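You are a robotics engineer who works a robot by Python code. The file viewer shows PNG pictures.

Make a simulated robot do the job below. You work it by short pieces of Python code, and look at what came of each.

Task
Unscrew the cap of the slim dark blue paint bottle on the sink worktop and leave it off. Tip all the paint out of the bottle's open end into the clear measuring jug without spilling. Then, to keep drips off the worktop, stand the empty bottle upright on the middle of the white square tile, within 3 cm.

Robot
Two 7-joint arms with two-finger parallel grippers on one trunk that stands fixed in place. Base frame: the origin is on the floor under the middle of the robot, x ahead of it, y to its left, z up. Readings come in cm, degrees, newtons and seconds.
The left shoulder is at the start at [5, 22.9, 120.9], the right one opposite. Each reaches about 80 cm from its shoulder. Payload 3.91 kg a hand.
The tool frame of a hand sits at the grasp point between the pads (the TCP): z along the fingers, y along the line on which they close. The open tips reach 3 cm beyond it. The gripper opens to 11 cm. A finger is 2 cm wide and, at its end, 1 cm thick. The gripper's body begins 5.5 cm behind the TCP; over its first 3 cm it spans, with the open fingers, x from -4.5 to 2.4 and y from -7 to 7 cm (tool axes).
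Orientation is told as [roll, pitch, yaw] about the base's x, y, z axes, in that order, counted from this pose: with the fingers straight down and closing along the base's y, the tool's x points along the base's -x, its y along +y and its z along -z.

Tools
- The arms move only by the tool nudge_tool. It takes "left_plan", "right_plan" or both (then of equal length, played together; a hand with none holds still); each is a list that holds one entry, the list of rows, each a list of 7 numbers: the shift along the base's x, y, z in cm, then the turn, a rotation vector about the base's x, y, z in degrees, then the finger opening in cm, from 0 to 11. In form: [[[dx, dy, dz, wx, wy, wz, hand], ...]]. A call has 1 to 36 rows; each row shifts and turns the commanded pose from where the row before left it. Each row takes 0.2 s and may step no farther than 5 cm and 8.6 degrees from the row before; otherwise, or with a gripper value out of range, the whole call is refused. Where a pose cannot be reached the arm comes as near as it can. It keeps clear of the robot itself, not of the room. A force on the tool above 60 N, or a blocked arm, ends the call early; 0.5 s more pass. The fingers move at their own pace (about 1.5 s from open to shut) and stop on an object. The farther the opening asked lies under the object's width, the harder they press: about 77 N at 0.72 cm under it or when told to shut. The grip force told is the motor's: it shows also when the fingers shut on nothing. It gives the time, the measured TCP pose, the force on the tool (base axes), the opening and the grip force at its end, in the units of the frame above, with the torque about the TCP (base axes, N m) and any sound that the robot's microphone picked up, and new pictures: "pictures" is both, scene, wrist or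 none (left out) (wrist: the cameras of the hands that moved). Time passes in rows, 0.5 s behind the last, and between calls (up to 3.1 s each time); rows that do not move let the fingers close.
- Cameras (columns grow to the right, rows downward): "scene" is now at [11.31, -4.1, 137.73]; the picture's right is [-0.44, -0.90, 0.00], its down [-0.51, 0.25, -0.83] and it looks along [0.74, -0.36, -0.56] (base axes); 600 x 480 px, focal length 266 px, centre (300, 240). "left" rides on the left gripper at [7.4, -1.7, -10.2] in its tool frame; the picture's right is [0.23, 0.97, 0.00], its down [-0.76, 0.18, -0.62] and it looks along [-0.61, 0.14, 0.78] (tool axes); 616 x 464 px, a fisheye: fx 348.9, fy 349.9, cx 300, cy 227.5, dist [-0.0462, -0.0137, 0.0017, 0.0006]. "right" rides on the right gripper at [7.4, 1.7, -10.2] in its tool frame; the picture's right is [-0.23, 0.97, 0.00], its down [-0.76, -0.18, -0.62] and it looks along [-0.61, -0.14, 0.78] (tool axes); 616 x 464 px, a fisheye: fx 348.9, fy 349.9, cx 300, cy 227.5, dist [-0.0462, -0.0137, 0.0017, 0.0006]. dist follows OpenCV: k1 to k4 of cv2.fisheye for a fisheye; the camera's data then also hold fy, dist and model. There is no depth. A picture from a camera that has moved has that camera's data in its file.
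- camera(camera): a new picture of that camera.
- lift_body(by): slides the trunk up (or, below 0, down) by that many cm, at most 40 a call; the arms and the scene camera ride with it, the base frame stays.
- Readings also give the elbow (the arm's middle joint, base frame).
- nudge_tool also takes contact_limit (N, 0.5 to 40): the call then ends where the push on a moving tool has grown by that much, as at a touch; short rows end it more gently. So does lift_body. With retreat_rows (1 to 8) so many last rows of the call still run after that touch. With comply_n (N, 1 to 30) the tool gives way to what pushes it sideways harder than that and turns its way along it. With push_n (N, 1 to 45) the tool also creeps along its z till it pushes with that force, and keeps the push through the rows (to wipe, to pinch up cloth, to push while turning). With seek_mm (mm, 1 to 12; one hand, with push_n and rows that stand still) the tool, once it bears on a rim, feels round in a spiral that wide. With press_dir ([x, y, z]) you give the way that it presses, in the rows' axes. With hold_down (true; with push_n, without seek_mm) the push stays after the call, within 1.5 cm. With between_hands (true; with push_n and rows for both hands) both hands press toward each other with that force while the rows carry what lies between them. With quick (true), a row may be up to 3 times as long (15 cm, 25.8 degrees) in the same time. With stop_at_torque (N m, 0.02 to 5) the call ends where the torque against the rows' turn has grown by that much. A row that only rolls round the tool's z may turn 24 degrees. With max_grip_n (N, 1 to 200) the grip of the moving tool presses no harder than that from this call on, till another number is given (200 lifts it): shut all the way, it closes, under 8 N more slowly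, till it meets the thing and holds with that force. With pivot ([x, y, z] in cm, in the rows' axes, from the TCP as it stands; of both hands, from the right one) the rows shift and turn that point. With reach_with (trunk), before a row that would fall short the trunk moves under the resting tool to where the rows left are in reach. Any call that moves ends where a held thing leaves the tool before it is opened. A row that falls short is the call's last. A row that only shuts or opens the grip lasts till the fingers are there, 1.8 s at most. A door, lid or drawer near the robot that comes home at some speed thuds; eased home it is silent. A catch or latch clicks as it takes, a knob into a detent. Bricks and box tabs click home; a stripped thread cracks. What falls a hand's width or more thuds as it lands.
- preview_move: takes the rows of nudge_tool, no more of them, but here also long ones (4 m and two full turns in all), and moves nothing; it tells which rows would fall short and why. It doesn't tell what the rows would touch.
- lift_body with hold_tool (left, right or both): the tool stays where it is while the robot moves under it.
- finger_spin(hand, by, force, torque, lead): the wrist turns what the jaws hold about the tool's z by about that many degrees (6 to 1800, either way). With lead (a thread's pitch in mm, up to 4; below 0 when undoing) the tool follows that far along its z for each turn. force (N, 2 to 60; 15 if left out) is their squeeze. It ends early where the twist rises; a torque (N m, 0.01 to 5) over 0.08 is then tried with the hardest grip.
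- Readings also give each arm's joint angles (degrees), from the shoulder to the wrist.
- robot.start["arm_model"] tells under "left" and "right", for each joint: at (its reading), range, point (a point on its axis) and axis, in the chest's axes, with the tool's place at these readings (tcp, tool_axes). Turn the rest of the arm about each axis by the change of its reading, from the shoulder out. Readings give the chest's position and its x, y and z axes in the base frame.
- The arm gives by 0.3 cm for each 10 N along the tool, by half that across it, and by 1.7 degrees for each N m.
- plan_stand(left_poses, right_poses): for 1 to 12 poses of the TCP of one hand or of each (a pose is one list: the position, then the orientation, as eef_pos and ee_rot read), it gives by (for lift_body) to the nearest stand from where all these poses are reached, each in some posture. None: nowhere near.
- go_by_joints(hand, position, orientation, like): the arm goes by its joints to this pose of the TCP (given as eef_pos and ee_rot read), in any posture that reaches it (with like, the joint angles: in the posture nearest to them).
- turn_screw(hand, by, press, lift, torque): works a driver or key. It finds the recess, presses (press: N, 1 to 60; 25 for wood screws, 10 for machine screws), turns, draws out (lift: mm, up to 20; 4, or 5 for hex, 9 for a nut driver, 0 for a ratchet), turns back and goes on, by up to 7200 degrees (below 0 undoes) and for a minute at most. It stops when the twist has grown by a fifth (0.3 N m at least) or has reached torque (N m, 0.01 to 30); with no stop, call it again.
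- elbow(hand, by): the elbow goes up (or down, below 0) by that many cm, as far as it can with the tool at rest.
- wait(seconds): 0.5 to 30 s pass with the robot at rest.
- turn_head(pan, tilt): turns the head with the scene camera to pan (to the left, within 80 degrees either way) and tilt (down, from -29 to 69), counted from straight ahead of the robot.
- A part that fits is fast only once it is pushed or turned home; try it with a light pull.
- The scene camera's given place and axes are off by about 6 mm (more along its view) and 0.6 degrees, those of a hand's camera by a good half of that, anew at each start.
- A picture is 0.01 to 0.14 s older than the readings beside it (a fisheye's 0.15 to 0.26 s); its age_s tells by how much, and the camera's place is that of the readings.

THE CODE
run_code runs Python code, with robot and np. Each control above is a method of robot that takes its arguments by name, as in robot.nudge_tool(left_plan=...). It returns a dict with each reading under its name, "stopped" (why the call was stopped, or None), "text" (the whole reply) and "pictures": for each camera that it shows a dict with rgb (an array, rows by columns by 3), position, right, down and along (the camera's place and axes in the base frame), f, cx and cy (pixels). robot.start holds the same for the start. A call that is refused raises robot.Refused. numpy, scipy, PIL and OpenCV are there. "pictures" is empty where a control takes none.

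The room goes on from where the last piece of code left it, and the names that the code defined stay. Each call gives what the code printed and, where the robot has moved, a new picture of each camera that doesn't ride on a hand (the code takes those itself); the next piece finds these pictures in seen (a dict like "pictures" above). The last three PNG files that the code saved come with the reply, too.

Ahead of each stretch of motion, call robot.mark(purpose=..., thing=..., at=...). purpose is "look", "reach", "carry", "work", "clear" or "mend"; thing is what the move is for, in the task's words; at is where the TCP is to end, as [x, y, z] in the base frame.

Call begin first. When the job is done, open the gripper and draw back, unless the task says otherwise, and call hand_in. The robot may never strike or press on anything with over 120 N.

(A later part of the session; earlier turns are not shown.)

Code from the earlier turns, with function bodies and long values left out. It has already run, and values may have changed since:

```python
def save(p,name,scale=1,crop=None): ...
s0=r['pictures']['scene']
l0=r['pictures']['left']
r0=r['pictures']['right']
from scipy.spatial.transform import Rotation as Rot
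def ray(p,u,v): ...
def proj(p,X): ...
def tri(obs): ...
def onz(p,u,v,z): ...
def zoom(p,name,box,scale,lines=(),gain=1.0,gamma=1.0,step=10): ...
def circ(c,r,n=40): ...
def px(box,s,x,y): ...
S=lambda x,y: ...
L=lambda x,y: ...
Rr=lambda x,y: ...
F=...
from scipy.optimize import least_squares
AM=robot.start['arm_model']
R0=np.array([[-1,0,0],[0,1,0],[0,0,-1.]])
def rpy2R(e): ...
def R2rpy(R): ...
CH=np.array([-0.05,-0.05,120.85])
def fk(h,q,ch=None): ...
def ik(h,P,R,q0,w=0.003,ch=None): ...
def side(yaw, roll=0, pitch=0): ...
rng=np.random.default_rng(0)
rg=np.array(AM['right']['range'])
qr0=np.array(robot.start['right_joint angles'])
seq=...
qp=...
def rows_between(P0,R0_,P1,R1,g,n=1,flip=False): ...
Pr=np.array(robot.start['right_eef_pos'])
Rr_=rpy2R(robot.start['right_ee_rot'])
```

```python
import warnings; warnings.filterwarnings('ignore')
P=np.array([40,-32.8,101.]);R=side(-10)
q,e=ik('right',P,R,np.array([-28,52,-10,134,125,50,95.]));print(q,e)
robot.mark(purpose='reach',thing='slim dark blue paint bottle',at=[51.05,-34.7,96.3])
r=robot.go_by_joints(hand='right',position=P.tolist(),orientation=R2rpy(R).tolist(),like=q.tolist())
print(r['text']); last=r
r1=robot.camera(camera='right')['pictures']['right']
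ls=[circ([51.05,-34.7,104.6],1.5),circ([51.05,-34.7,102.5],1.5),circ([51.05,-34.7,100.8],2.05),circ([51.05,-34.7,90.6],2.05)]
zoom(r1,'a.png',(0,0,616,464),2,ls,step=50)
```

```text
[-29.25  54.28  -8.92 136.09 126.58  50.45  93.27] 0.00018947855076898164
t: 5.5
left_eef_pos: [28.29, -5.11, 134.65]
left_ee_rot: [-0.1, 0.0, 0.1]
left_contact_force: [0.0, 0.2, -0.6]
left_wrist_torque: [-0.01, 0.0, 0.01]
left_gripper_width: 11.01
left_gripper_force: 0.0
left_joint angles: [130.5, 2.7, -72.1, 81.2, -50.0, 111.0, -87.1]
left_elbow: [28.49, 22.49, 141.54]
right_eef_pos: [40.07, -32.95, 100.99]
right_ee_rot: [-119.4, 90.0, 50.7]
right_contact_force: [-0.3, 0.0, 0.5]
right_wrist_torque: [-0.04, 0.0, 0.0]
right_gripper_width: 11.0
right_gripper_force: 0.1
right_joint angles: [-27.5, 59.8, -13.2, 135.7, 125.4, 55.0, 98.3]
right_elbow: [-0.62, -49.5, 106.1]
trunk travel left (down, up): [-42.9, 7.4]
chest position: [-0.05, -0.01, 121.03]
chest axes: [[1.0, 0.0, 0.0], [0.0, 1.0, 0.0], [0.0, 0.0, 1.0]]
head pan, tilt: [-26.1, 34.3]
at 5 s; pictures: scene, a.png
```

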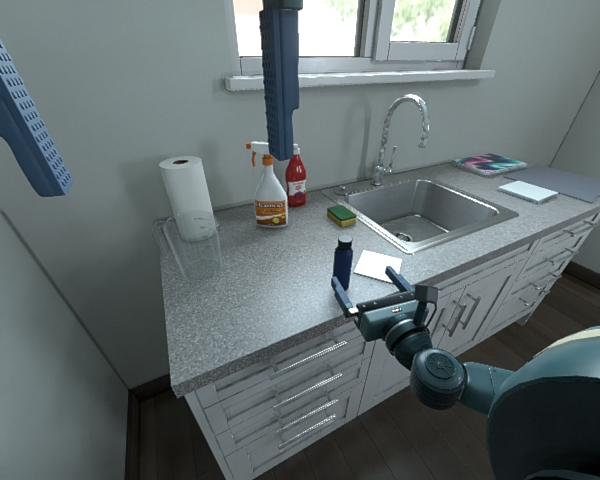

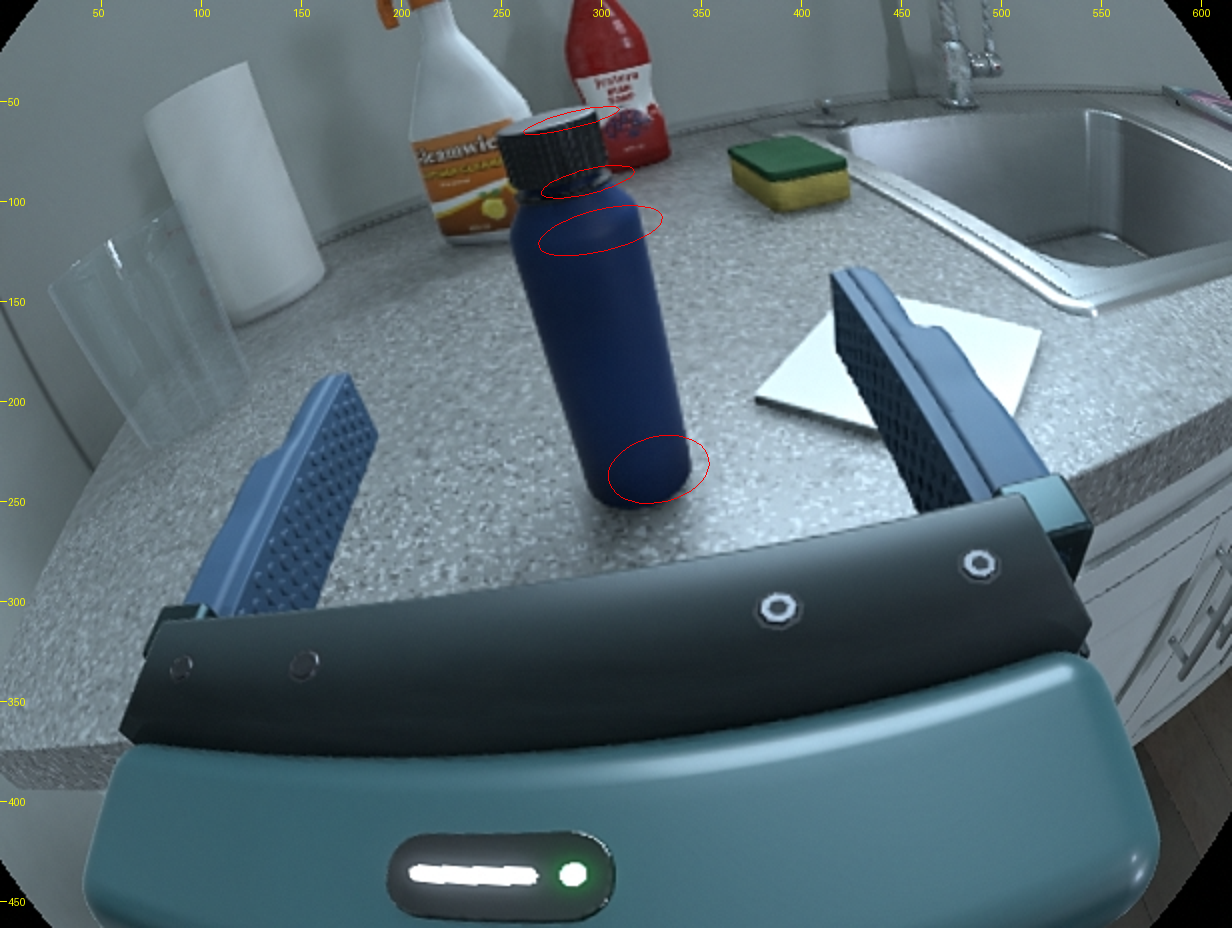

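```python
def pose(r,h): return np.array(r[h+'_eef_pos']),rpy2R(r[h+'_ee_rot'])
Pc,Rc=pose(last,'right')
def T(P,R,X): return np.array(X,float)@R.T+P
fl=[T(Pc,Rc,[[1,s*5.5,-4],[1,s*5.5,3],[-1,s*5.5,3],[-1,s*5.5,-4]]) for s in(1,-1)]
zoom(r1,'a.png',(235,40,365,265),5,gamma=.7)
zoom(r1,'b.png',(370,120,530,260),7,fl,gamma=.8)
zoom(r1,'c.png',(10,90,200,320),5,fl,gamma=.8)
```

```text
at 5 s; pictures: a.png, b.png, c.png
```

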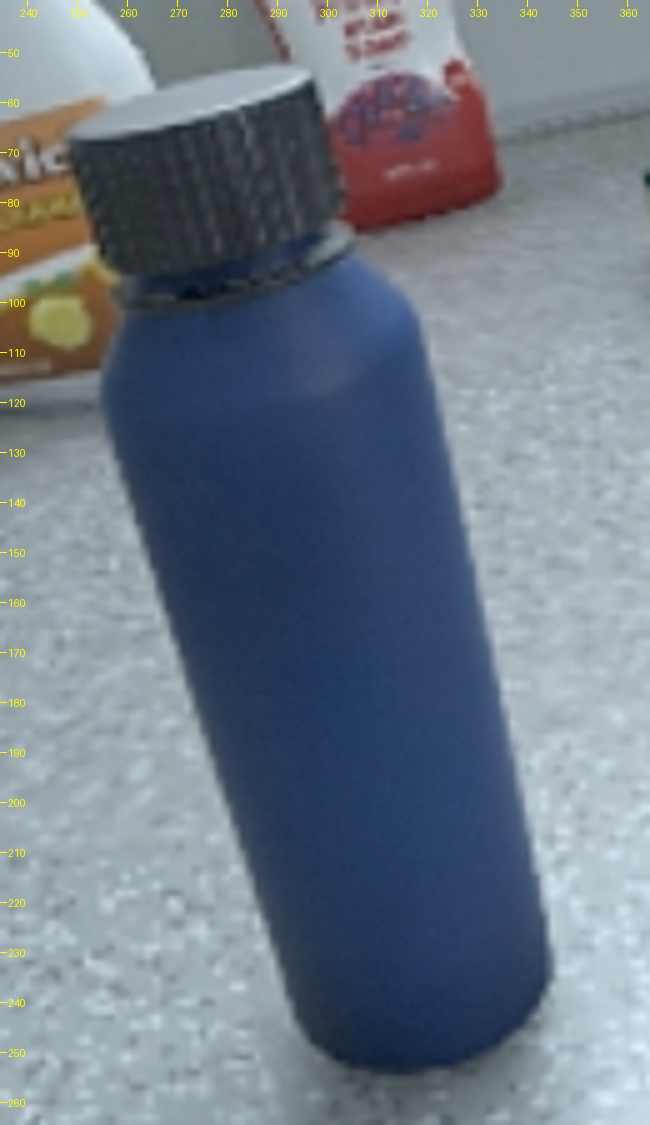

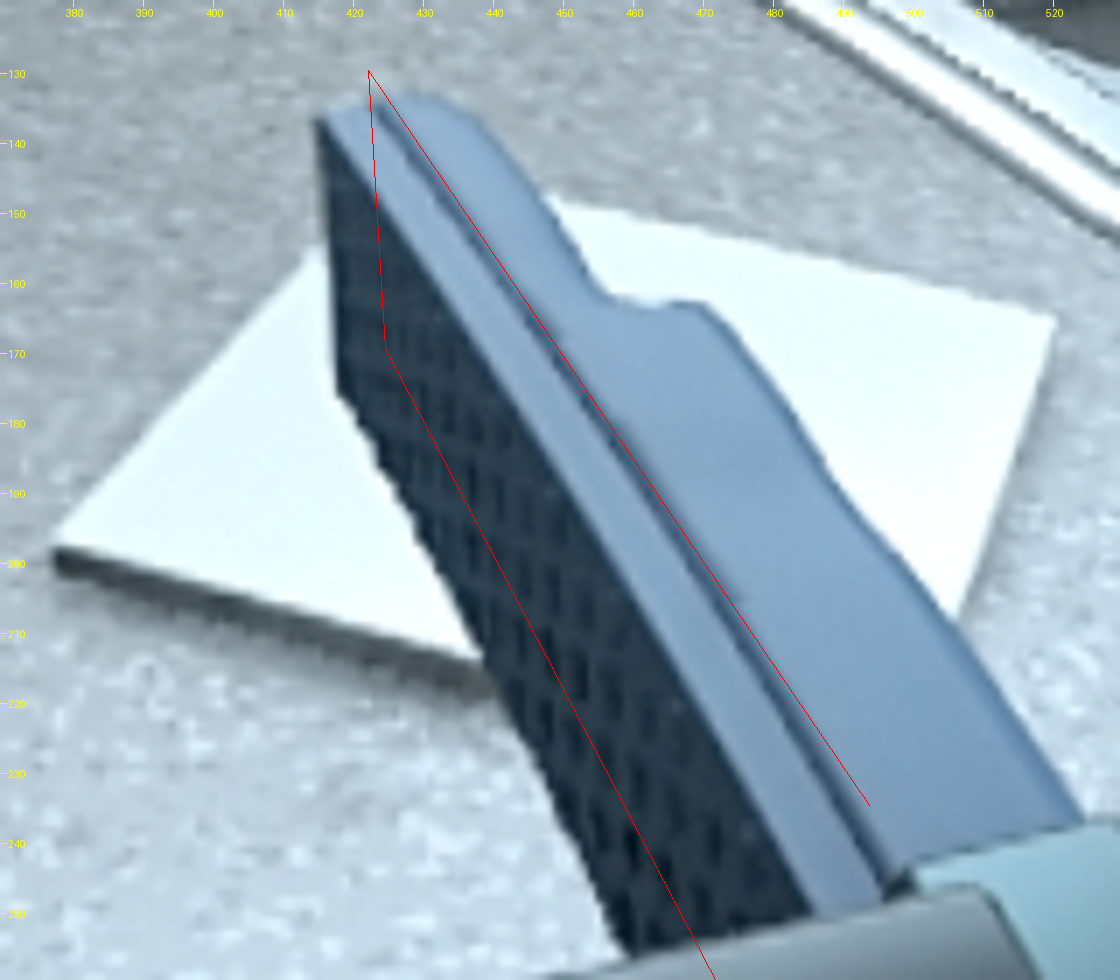

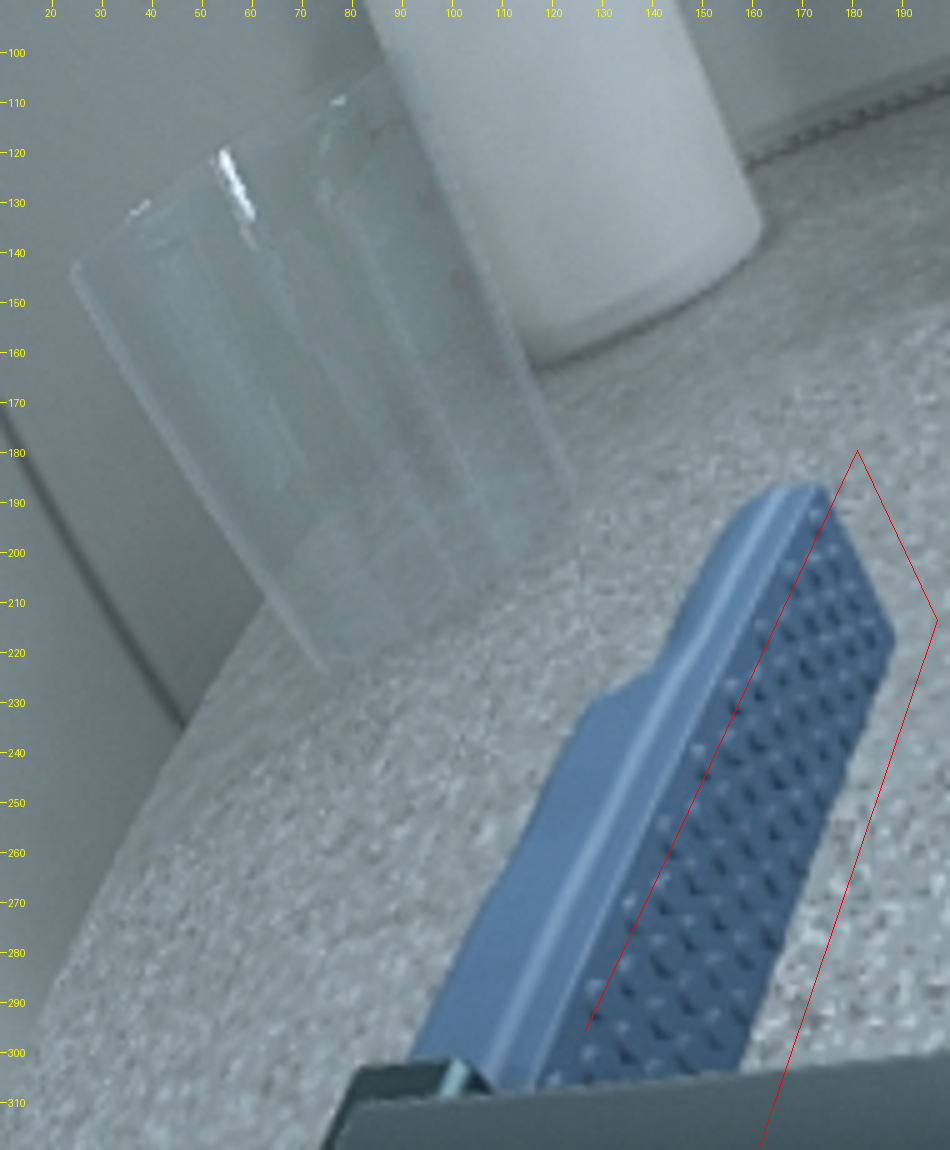

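```python
s1=seen['scene']; st1=last
Pl,Rl=pose(robot.start,'left')
def fing(P,R,w): return [T(P,R,[[1,s*w/2,-4],[1,s*w/2,3],[-1,s*w/2,3],[-1,s*w/2,-4]]) for s in(1,-1)]
zoom(l0,'a.png',(140,120,480,240),4,fing(Pl,Rl,11),gamma=.6)
zoom(s1,'b.png',(320,225,480,365),7,fl,gamma=.7)
zoom(s0,'c.png',(0,110,320,210),4,fing(Pl,Rl,11),gamma=.7)
```

```text
at 5 s; pictures: a.png, b.png, c.png
```

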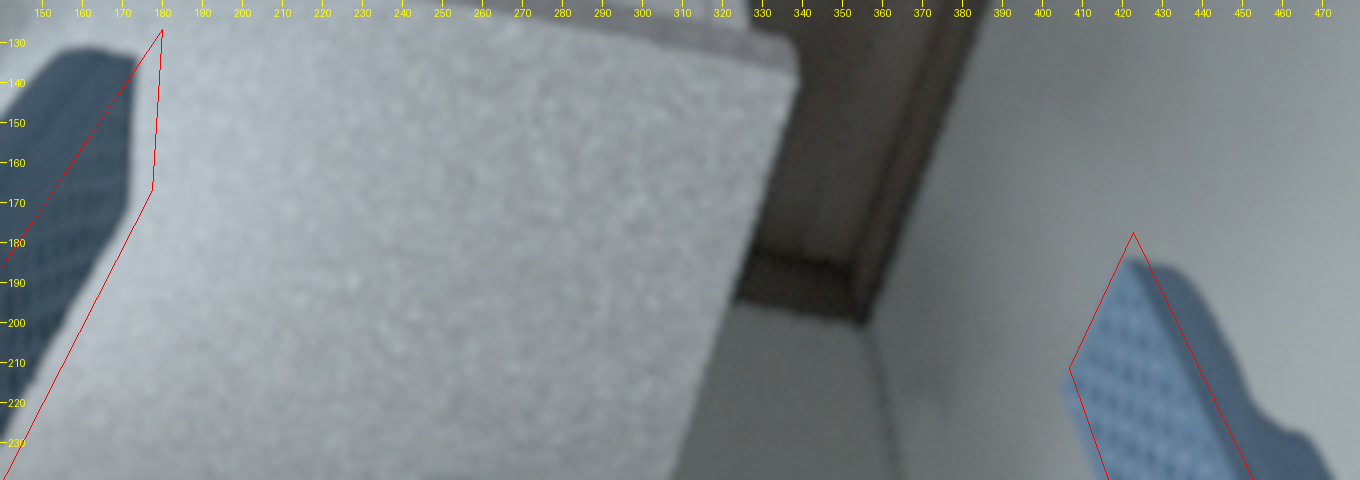

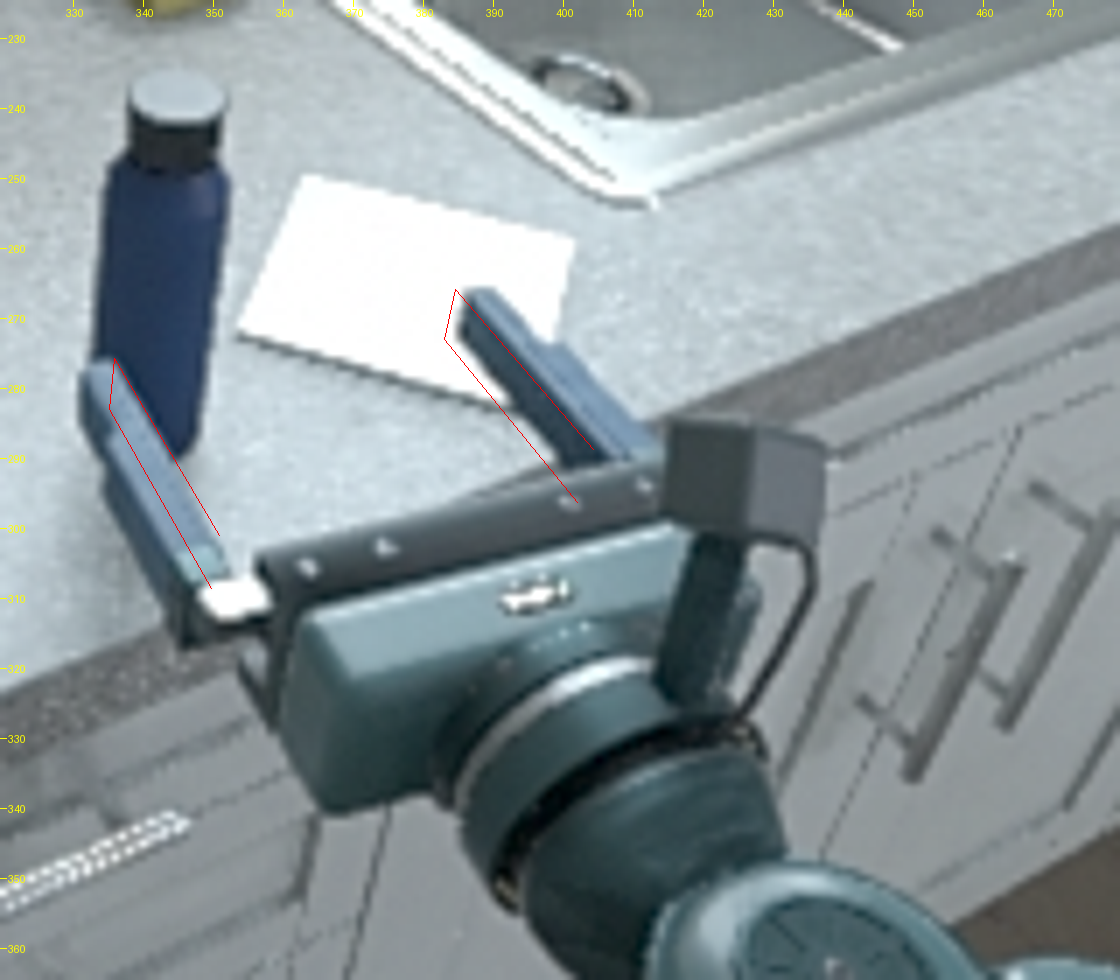

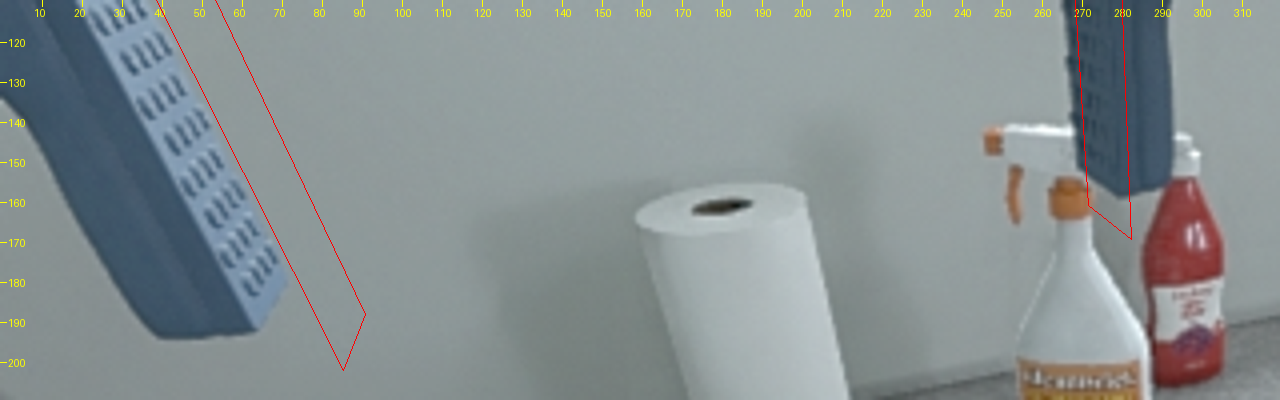

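```python
def corr(p,d):
    B=np.c_[p['right'],p['down'],p['along']]
    q=dict(p); q['position']=np.array(p['position'])+B@d[:3]
    B2=B@Rot.from_rotvec(np.radians(d[3:6])).as_matrix()
    q['right'],q['down'],q['along']=B2.T
    return q
camof={id(s0):0,id(s1):0,id(l0):1,id(r0):2,id(r1):2}
FF={k:list(v) for k,v in F.items()}
FF['left'].append((r1,)+px((370,120),7,52,546)); FF['right'].append((r1,)+px((370,120),7,1058,318))
FF['cap'].append((r1,)+px((235,40),5,192,104))
FF['corner']=[(s0,171.5,386),(l0,339,138),(r0,479.5,122.5)]
# fingertip corners: (picture,u,v,hand pose,sx,sy,width)
TIP=[(r1,)+px((370,120),7,314,120)+((Pc,Rc),1,1,11),(r1,)+px((370,120),7,336,393)+((Pc,Rc),-1,1,11),
(r1,)+px((10,90),5,822,482)+((Pc,Rc),1,-1,11),(r1,)+px((10,90),5,897,640)+((Pc,Rc),-1,-1,11),
(l0,)+px((140,120),4,137,57)+((Pl,Rl),1,-1,11),(l0,)+px((140,120),4,128,208)+((Pl,Rl),-1,-1,11),
(l0,)+px((140,120),4,1126,258)+((Pl,Rl),1,1,11),(l0,)+px((140,120),4,1062,385)+((Pl,Rl),-1,1,11),
(s0,)+px((0,110),4,259,331)+((Pl,Rl),1,1,11),(s0,)+px((0,110),4,288,282)+((Pl,Rl),-1,1,11),
(s0,)+px((0,110),4,1124,198)+((Pl,Rl),1,-1,11),(s0,)+px((0,110),4,1079,167)+((Pl,Rl),-1,-1,11),
(s1,)+px((320,225),7,462,290)+((Pc,Rc),1,1,11),(s1,)+px((320,225),7,117,360)+((Pc,Rc),1,-1,11)]
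def ba():
    keys=list(FF)
    x0=np.r_[np.zeros(18),1,0,2.8,np.concatenate([tri(FF[k])[0] for k in keys])]
    def f(x):
        D=x[:18].reshape(3,6);X=x[21:].reshape(-1,3);res=[]
        for k,P_ in zip(keys,X):
            for p,u,v in FF[k]: res+=list((proj(corr(p,D[camof[id(p)]]),P_)[0]-[u,v])/(1.0 if k=='corner' else .6))
        for p,u,v,(P_,R_),sx,sy,w in TIP:
            res+=list((proj(corr(p,D[camof[id(p)]]),T(P_,R_,[sx*x[18],sy*(w/2+x[19]),x[20]]))[0]-[u,v])/1.2)
        res+=list(D[0]/[.5,.5,.8,.5,.5,.5])+list(D[1]/.33)+list(D[2]/.33)+[(x[18]-1)/.1,x[19]/.1,(x[20]-2.9)/.25]
        z=[X[keys.index(k)][2] for k in('near','left','far','right')]
        res+=list((np.array(z)-np.mean(z))/.03)+[(np.mean(z)-X[keys.index('corner')][2]-.6)/.2]
        return np.array(res)
    s=least_squares(f,x0); x=s.x
    print('rms',np.sqrt(np.mean(s.fun**2)),'max',np.abs(s.fun).max()); print(x[:18].reshape(3,6),x[18:21])
    for k,P_ in zip(keys,x[21:].reshape(-1,3)): print(k,P_)
    return x[:18].reshape(3,6),dict(zip(keys,x[21:].reshape(-1,3)))
D,PT=ba()
C=lambda p,i:corr(p,D[i])
b=PT['cap']
ls=[circ(b,1.53),circ(b-[0,0,1.65],1.53),circ(b-[0,0,3.3],2.1),circ([b[0],b[1],PT['corner'][2]+.2],2.05)]
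zoom(C(r1,2),'a.png',(235,40,365,265),5,ls,gamma=.7)
zt=PT['corner'][2]
print(onz(C(s0,0),203,269,zt),onz(C(l0,1),254,253,zt))
J=[circ([72.8,-4.3,zt],4.7),circ([72.8,-4.3,105.2],6)]
zoom(C(s0,0),'b.png',(140,190,240,300),9,J,gain=1.3)
zoom(C(r1,2),'c.png',(10,90,150,240),7,J,gain=1.3)
```

```text
rms 0.40402073487566187 max 1.2283962175158143
[[ 0.04  0.16  0.96  0.04  0.09  0.28]
 [ 0.23 -0.14 -0.05 -0.07 -0.15 -0.03]
 [ 0.41 -0.12 -0.28  0.03 -0.07 -0.23]] [0.95 0.04 2.78]
near [ 44.61 -46.87  91.36]
left [ 52.96 -40.01  91.35]
far [ 59.93 -48.44  91.36]
right [ 51.55 -55.26  91.36]
cap [ 50.54 -34.31 104.98]
corner [42.9   5.02 90.75]
[72.18 -5.11 90.75] [72.24 -4.97 90.75]
at 5 s; pictures: a.png, b.png, c.png
```

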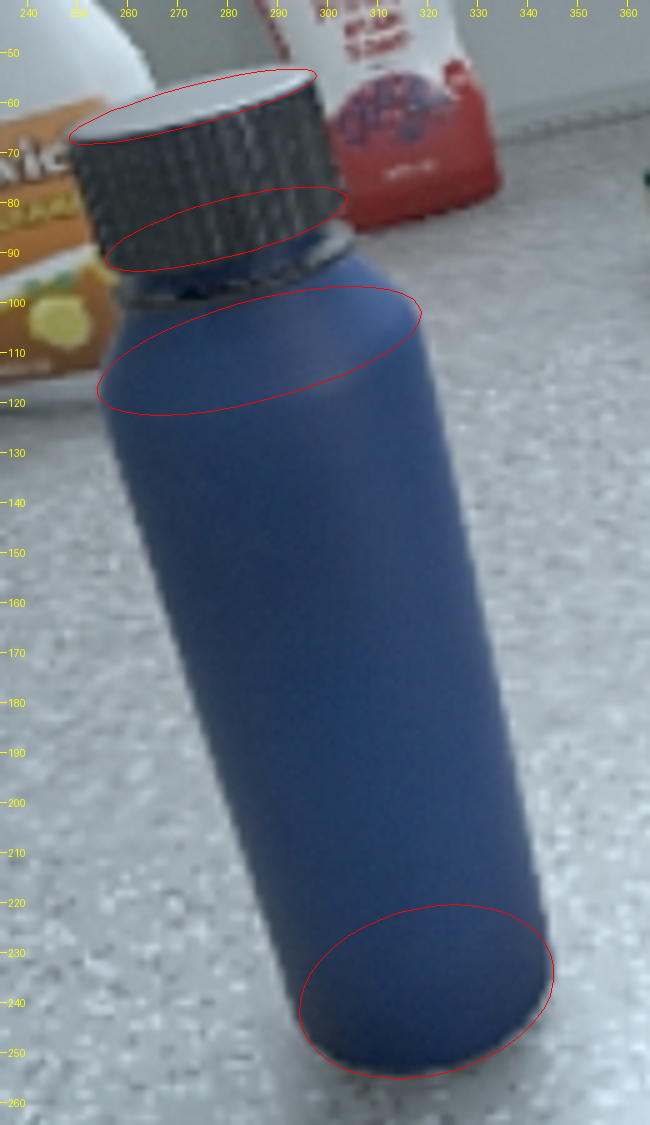

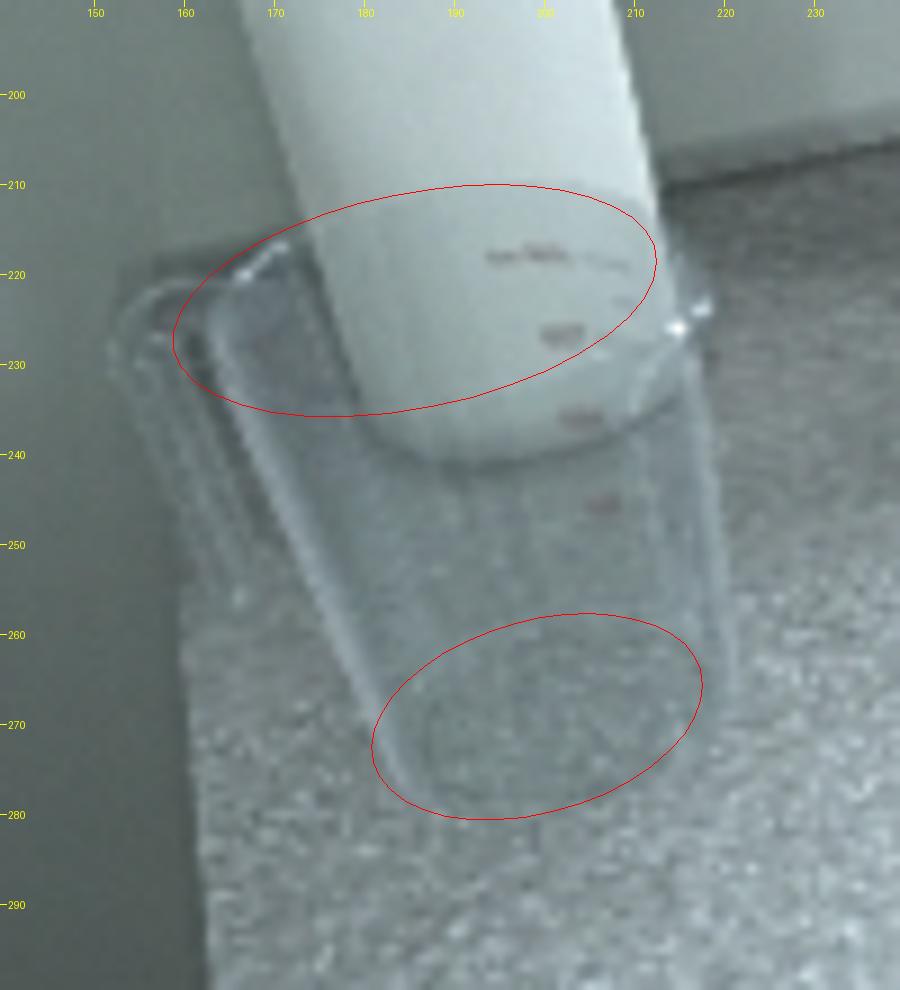

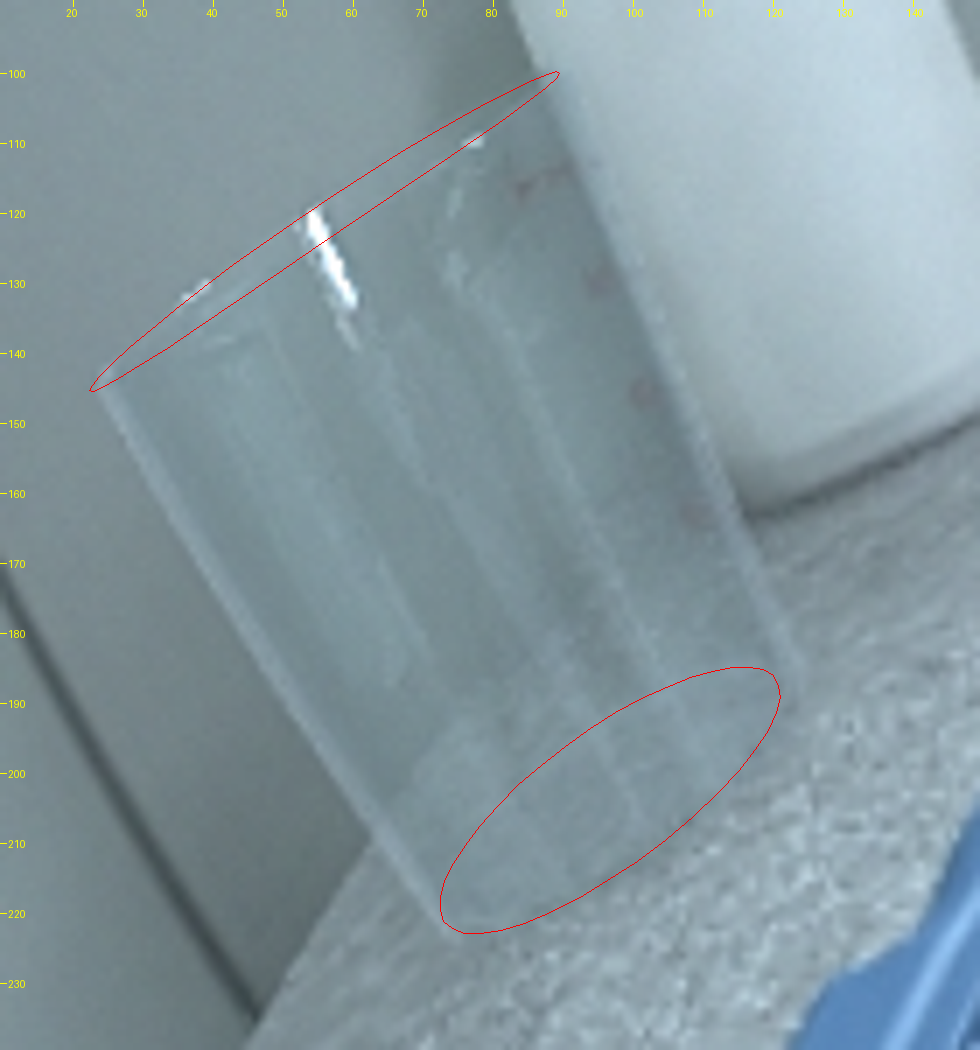

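```python
def torows(P0,R0_,poses):
    rows=[];P=np.array(P0,float);R=R0_
    for Pn,Rn,g in poses:
        rv=np.degrees(Rot.from_matrix(Rn@R.T).as_rotvec())
        rows.append([float(x) for x in list(np.array(Pn)-P)+list(rv)+[g]]);P=np.array(Pn,float);R=Rn
    return rows
def ease(n):
    s=np.arange(1,n+1)/n
    return 0.5*(s*s*(3-2*s))+0.5*s
def bez(pts,s):
    pts=[np.array(p,float) for p in pts]
    while len(pts)>1: pts=[a+(b-a)*s for a,b in zip(pts[:-1],pts[1:])]
    return pts[0]
def slerp(Ra,Rb,s): return Rot.from_rotvec(Rot.from_matrix(Rb@Ra.T).as_rotvec()*s).as_matrix()@Ra
def path(pts,Ra,Rb,g0,g1,n): return [(bez(pts,s),slerp(Ra,Rb,s),g0+(g1-g0)*s) for s in ease(n)]
def show(r,hs=('left','right')):
    print('stopped:',r['stopped'])
    for l in r['text'].split('\n'):
        if l.startswith(('chest axes','head pan','trunk travel')): continue
        if l.startswith('left_') and 'left' not in hs or l.startswith('right_') and 'right' not in hs: continue
        print(l)
Pc,Rc=pose(last,'right')
G=np.array([50.54,-34.31,96.9]);Rg=side(-10)
ps=path([Pc,G-Rg[:,2]*6,G],Rc,Rg,11,6.5,8)
rows=torows(Pc,Rc,ps)
print(robot.preview_move(right_plan=[rows])['text'])
robot.mark(purpose='reach',thing='slim dark blue paint bottle',at=G.tolist())
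r=robot.nudge_tool(right_plan=[rows],pictures='wrist'); last=r; show(r,['right'])
r2=robot.camera(camera='right')['pictures']['right']
zoom(C(r2,2),'a.png',(0,0,616,464),2,ls+fing(*pose(last,'right'),last['right_gripper_width']),step=50)
```

```text
every row is in reach
stopped: None
t: 7.4
right_eef_pos: [50.49, -34.05, 96.84]
right_ee_rot: [82.4, 89.6, -107.8]
right_contact_force: [-0.4, 0.1, -0.1]
right_wrist_torque: [-0.03, 0.01, 0.02]
right_gripper_width: 6.51
right_gripper_force: 0.1
right_joint angles: [-2.6, 49.0, -23.3, 113.5, 129.4, 43.0, 93.9]
right_elbow: [5.75, -45.94, 99.69]
right joints allow a turn about the tool's z of: [140.0, -290.0]
chest position: [-0.02, -0.08, 120.8]
at 7 s; pictures: scene, a.png
```

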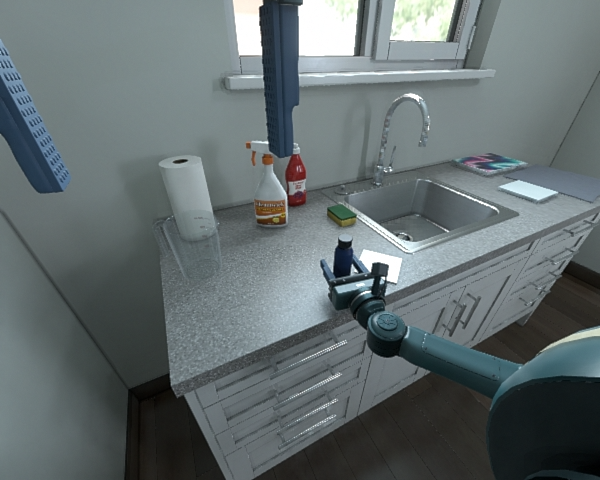

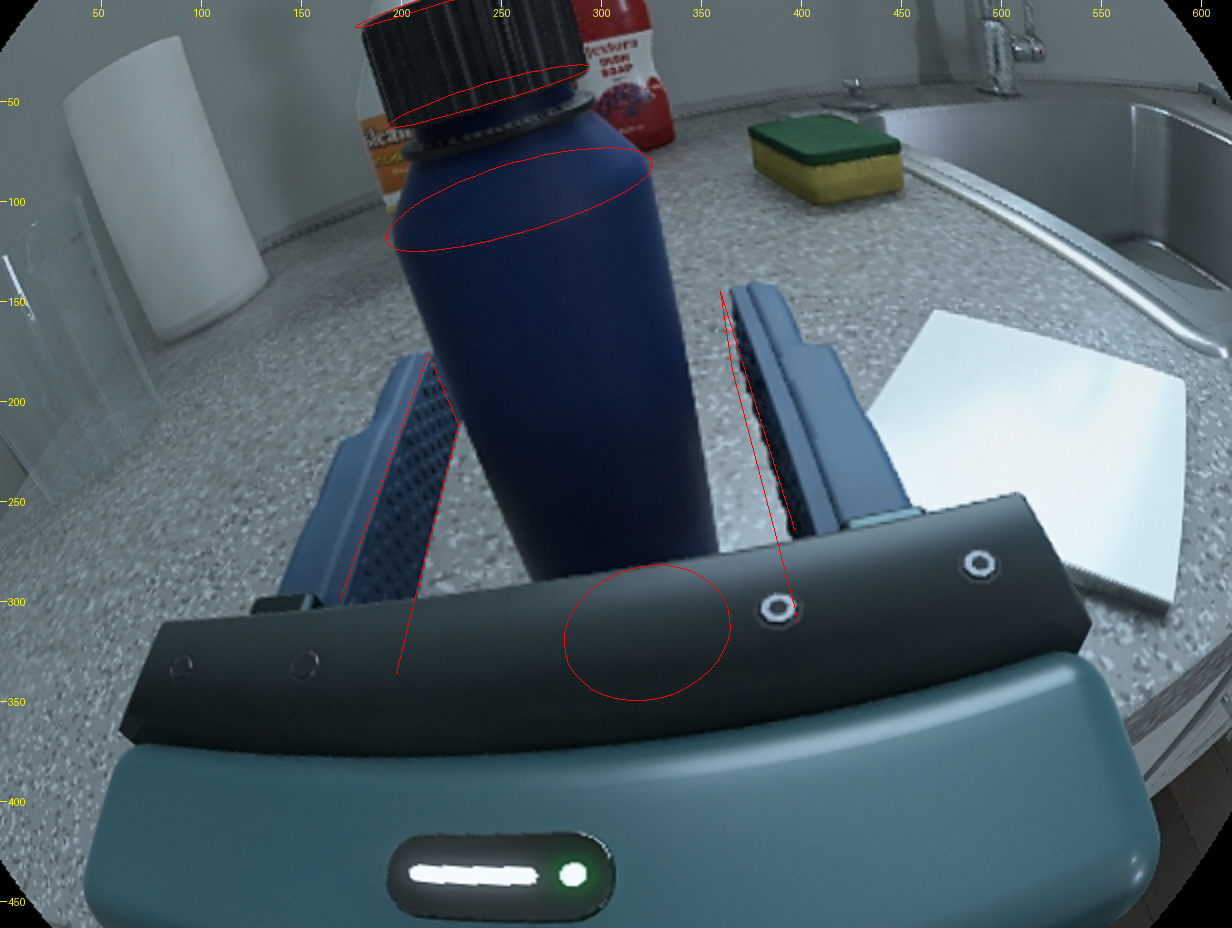

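```python
r=robot.nudge_tool(right_plan=[[[0.03,-0.22,0,0,0,0,5.0],[0,0,0,0,0,0,0]]],max_grip_n=40); last=r; show(r,['right'])
r3=robot.camera(camera='right')['pictures']['right']
zoom(C(r3,2),'a.png',(0,0,616,464),2,ls+fing(*pose(last,'right'),last['right_gripper_width']),step=50)
```

```text
stopped: None
t: 9.2
right_eef_pos: [50.54, -34.38, 96.92]
right_ee_rot: [-96.6, 90.1, 73.1]
right_contact_force: [-0.1, 0.3, -0.2]
right_wrist_torque: [-0.02, 0.01, -0.02]
right_gripper_width: 4.1
right_gripper_force: 38.2
right_joint angles: [-2.8, 49.2, -22.9, 113.4, 129.5, 42.6, 94.4]
right_elbow: [5.8, -46.0, 99.79]
right joints allow a turn about the tool's z of: [140.0, -290.0]
chest position: [-0.02, -0.08, 120.8]
at 9 s; pictures: scene, a.png
```

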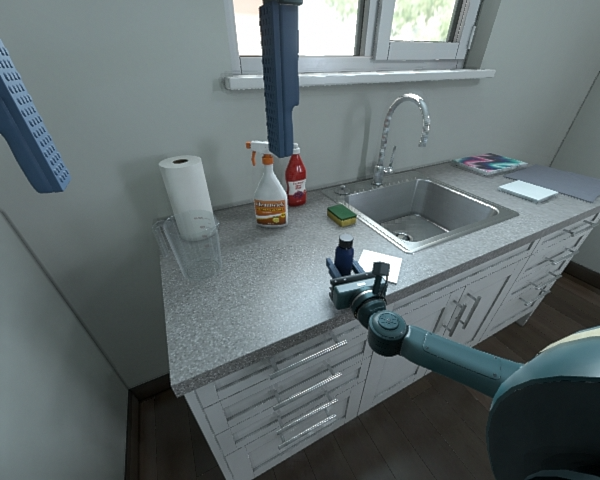

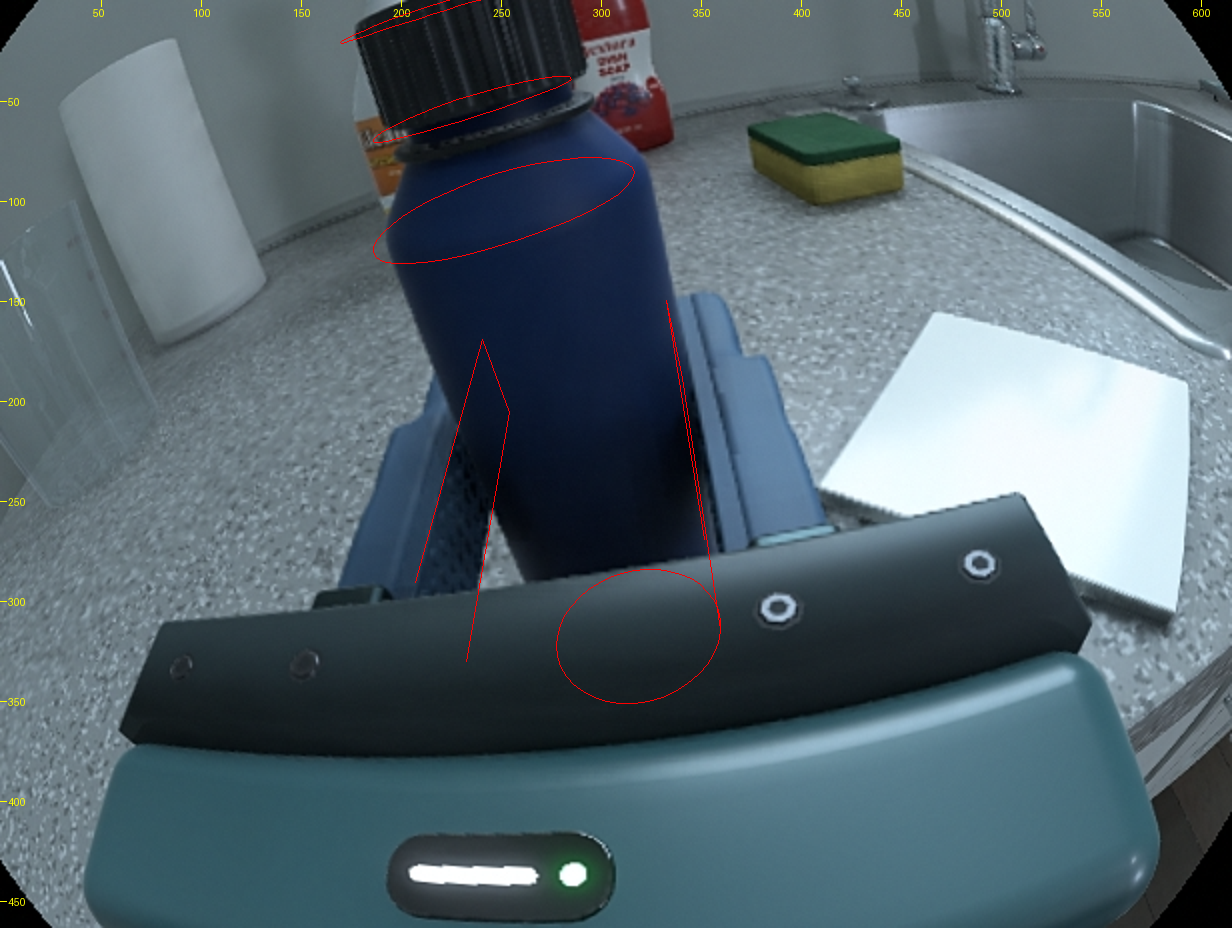

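```python
Pc,Rc=pose(last,'right'); Pl,Rl=pose(last,'left'); GR=(Pc.copy(),Rc.copy())
M=np.array([49,-12,100.]); RM=side(0)
def down(yaw): return rpy2R([0,0,yaw])
ql=np.array(last['left_joint angles'])
for yaw in (0,-20,-35):
    for z in (114.5,109.3):
        q,e=ik('left',np.array([49,-12,z]),down(yaw),ql); print(yaw,z,q.round(0),e,fk('left',q)[2][3])
n=14
pr=path([Pc,Pc+[0,0,4],[49.5,-25,100.5],M],Rc,RM,0,0,n)
pl=path([Pl,[46,-9,131],[49,-12,114.5]],Rl,down(-25),11,5.5,n)
rr=torows(Pc,Rc,pr); rl=torows(Pl,Rl,pl)
print(np.array(rr)[:,:3],np.array(rl)[:,:3])
print(robot.preview_move(right_plan=[rr],left_plan=[rl])['text'])
```

```text
0 114.5 [ 108.  -14.  -94.   47.  -71.   96. -119.] 0.003300281761274373 [ 33.09  13.26 129.85]
0 109.3 [ 103.  -13.  -97.   52.  -74.   90. -116.] 0.0025877993084949067 [ 33.99  14.05 127.49]
-20 114.5 [ 108.  -14.  -93.   47.  -72.   96. -138.] 0.0039358397148606715 [ 33.16  13.27 129.65]
-20 109.3 [ 103.  -13.  -96.   52.  -75.   91. -136.] 0.003171278541204883 [ 34.05  14.07 127.27]
-35 114.5 [ 107.  -14.  -92.   47.  -73.   97. -153.] 0.004427821106858769 [ 33.2   13.28 129.52]
-35 109.3 [ 103.  -13.  -95.   52.  -75.   91. -151.] 0.003627485297829365 [ 34.08  14.09 127.13]
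[[-0.01  0.05  0.49]
 [-0.02  0.22  0.57]
 [-0.05  0.48  0.58]
 [-0.08  0.82  0.54]
 [-0.11  1.2   0.46]
 [-0.14  1.59  0.35]
 [-0.17  1.96  0.23]
 [-0.18  2.27  0.13]
 [-0.18  2.49  0.04]
 [-0.17  2.59 -0.03]
 [-0.15  2.57 -0.06]
 [-0.12  2.4  -0.08]
 [-0.1   2.1  -0.08]
 [-0.07  1.66 -0.06]] [[ 1.5  -0.33 -0.34]
 [ 1.87 -0.43 -0.51]
 [ 2.11 -0.51 -0.72]
 [ 2.23 -0.56 -0.95]
 [ 2.23 -0.6  -1.2 ]
 [ 2.13 -0.62 -1.45]
 [ 1.96 -0.62 -1.69]
 [ 1.73 -0.61 -1.89]
 [ 1.46 -0.58 -2.04]
 [ 1.18 -0.54 -2.12]
 [ 0.91 -0.48 -2.1 ]
 [ 0.66 -0.42 -1.98]
 [ 0.45 -0.34 -1.75]
 [ 0.29 -0.26 -1.4 ]]
every row is in reach
at 9 s; pictures: scene
```

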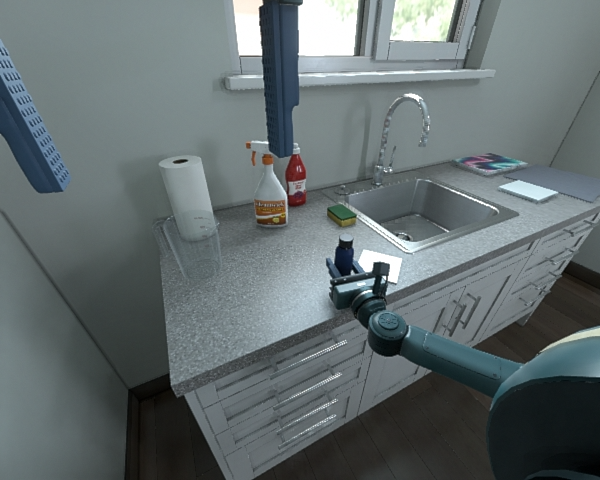

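```python
pl=path([Pl,[46,-9,131],[49,-12,114.5]],Rl,down(-35),11,5.5,n); rl=torows(Pl,Rl,pl)
robot.mark(purpose='carry',thing='slim dark blue paint bottle',at=M.tolist())
r=robot.nudge_tool(right_plan=[rr],left_plan=[rl]); last=r; show(r)
l4=robot.camera(camera='left')['pictures']['left']; r4=robot.camera(camera='right')['pictures']['right']; s4=robot.camera(camera='scene')['pictures']['scene']
Pc,Rc=pose(last,'right'); Pl,Rl=pose(last,'left')
def circT(P,R,h,r,off=(0,0)):
    t=np.linspace(0,2*np.pi,40); return T(P,R,np.c_[h+0*t,off[0]+r*np.cos(t),off[1]+r*np.sin(t)])
def bottle(P,R,off=(0,0)): return [circT(P,R,h,r,off) for h,r in((8.06,1.53),(6.4,1.53),(4.76,2.1),(-6.0,2.1))]
zoom(C(l4,1),'a.png',(150,100,450,320),4,bottle(Pc,Rc)+fing(Pl,Rl,last['left_gripper_width']),gamma=.7,step=20)
zoom(C(r4,2),'b.png',(0,0,616,464),2,bottle(Pc,Rc),step=50)
zoom(C(s4,0),'c.png',(170,130,330,350),5,bottle(Pc,Rc)+fing(Pl,Rl,last['left_gripper_width']),gamma=.7)
```

```text
stopped: None
t: 12.8
left_eef_pos: [49.08, -12.03, 114.44]
left_ee_rot: [0.1, -0.2, -35.0]
left_contact_force: [0.3, 0.5, -0.5]
left_wrist_torque: [-0.03, 0.01, 0.02]
left_gripper_width: 5.53
left_gripper_force: 0.1
left_joint angles: [109.0, -14.8, -96.5, 46.3, -69.0, 94.7, -154.1]
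left_elbow: [32.78, 13.19, 130.23]
right_eef_pos: [48.97, -11.94, 100.15]
right_ee_rot: [-67.4, 89.9, 112.9]
right_contact_force: [0.3, -0.8, -1.7]
right_wrist_torque: [0.0, 0.01, -0.02]
right_gripper_width: 4.02
right_gripper_force: 36.7
right_joint angles: [10.9, 25.6, -45.3, 119.3, 128.9, 55.1, 69.6]
right_elbow: [11.72, -35.19, 93.18]
left joints allow a turn about the tool's z of: [20.0, -320.0]
right joints allow a turn about the tool's z of: [100.0, -300.0]
chest position: [-0.03, -0.0, 120.91]
at 13 s; pictures: scene, a.png, b.png, c.png
```

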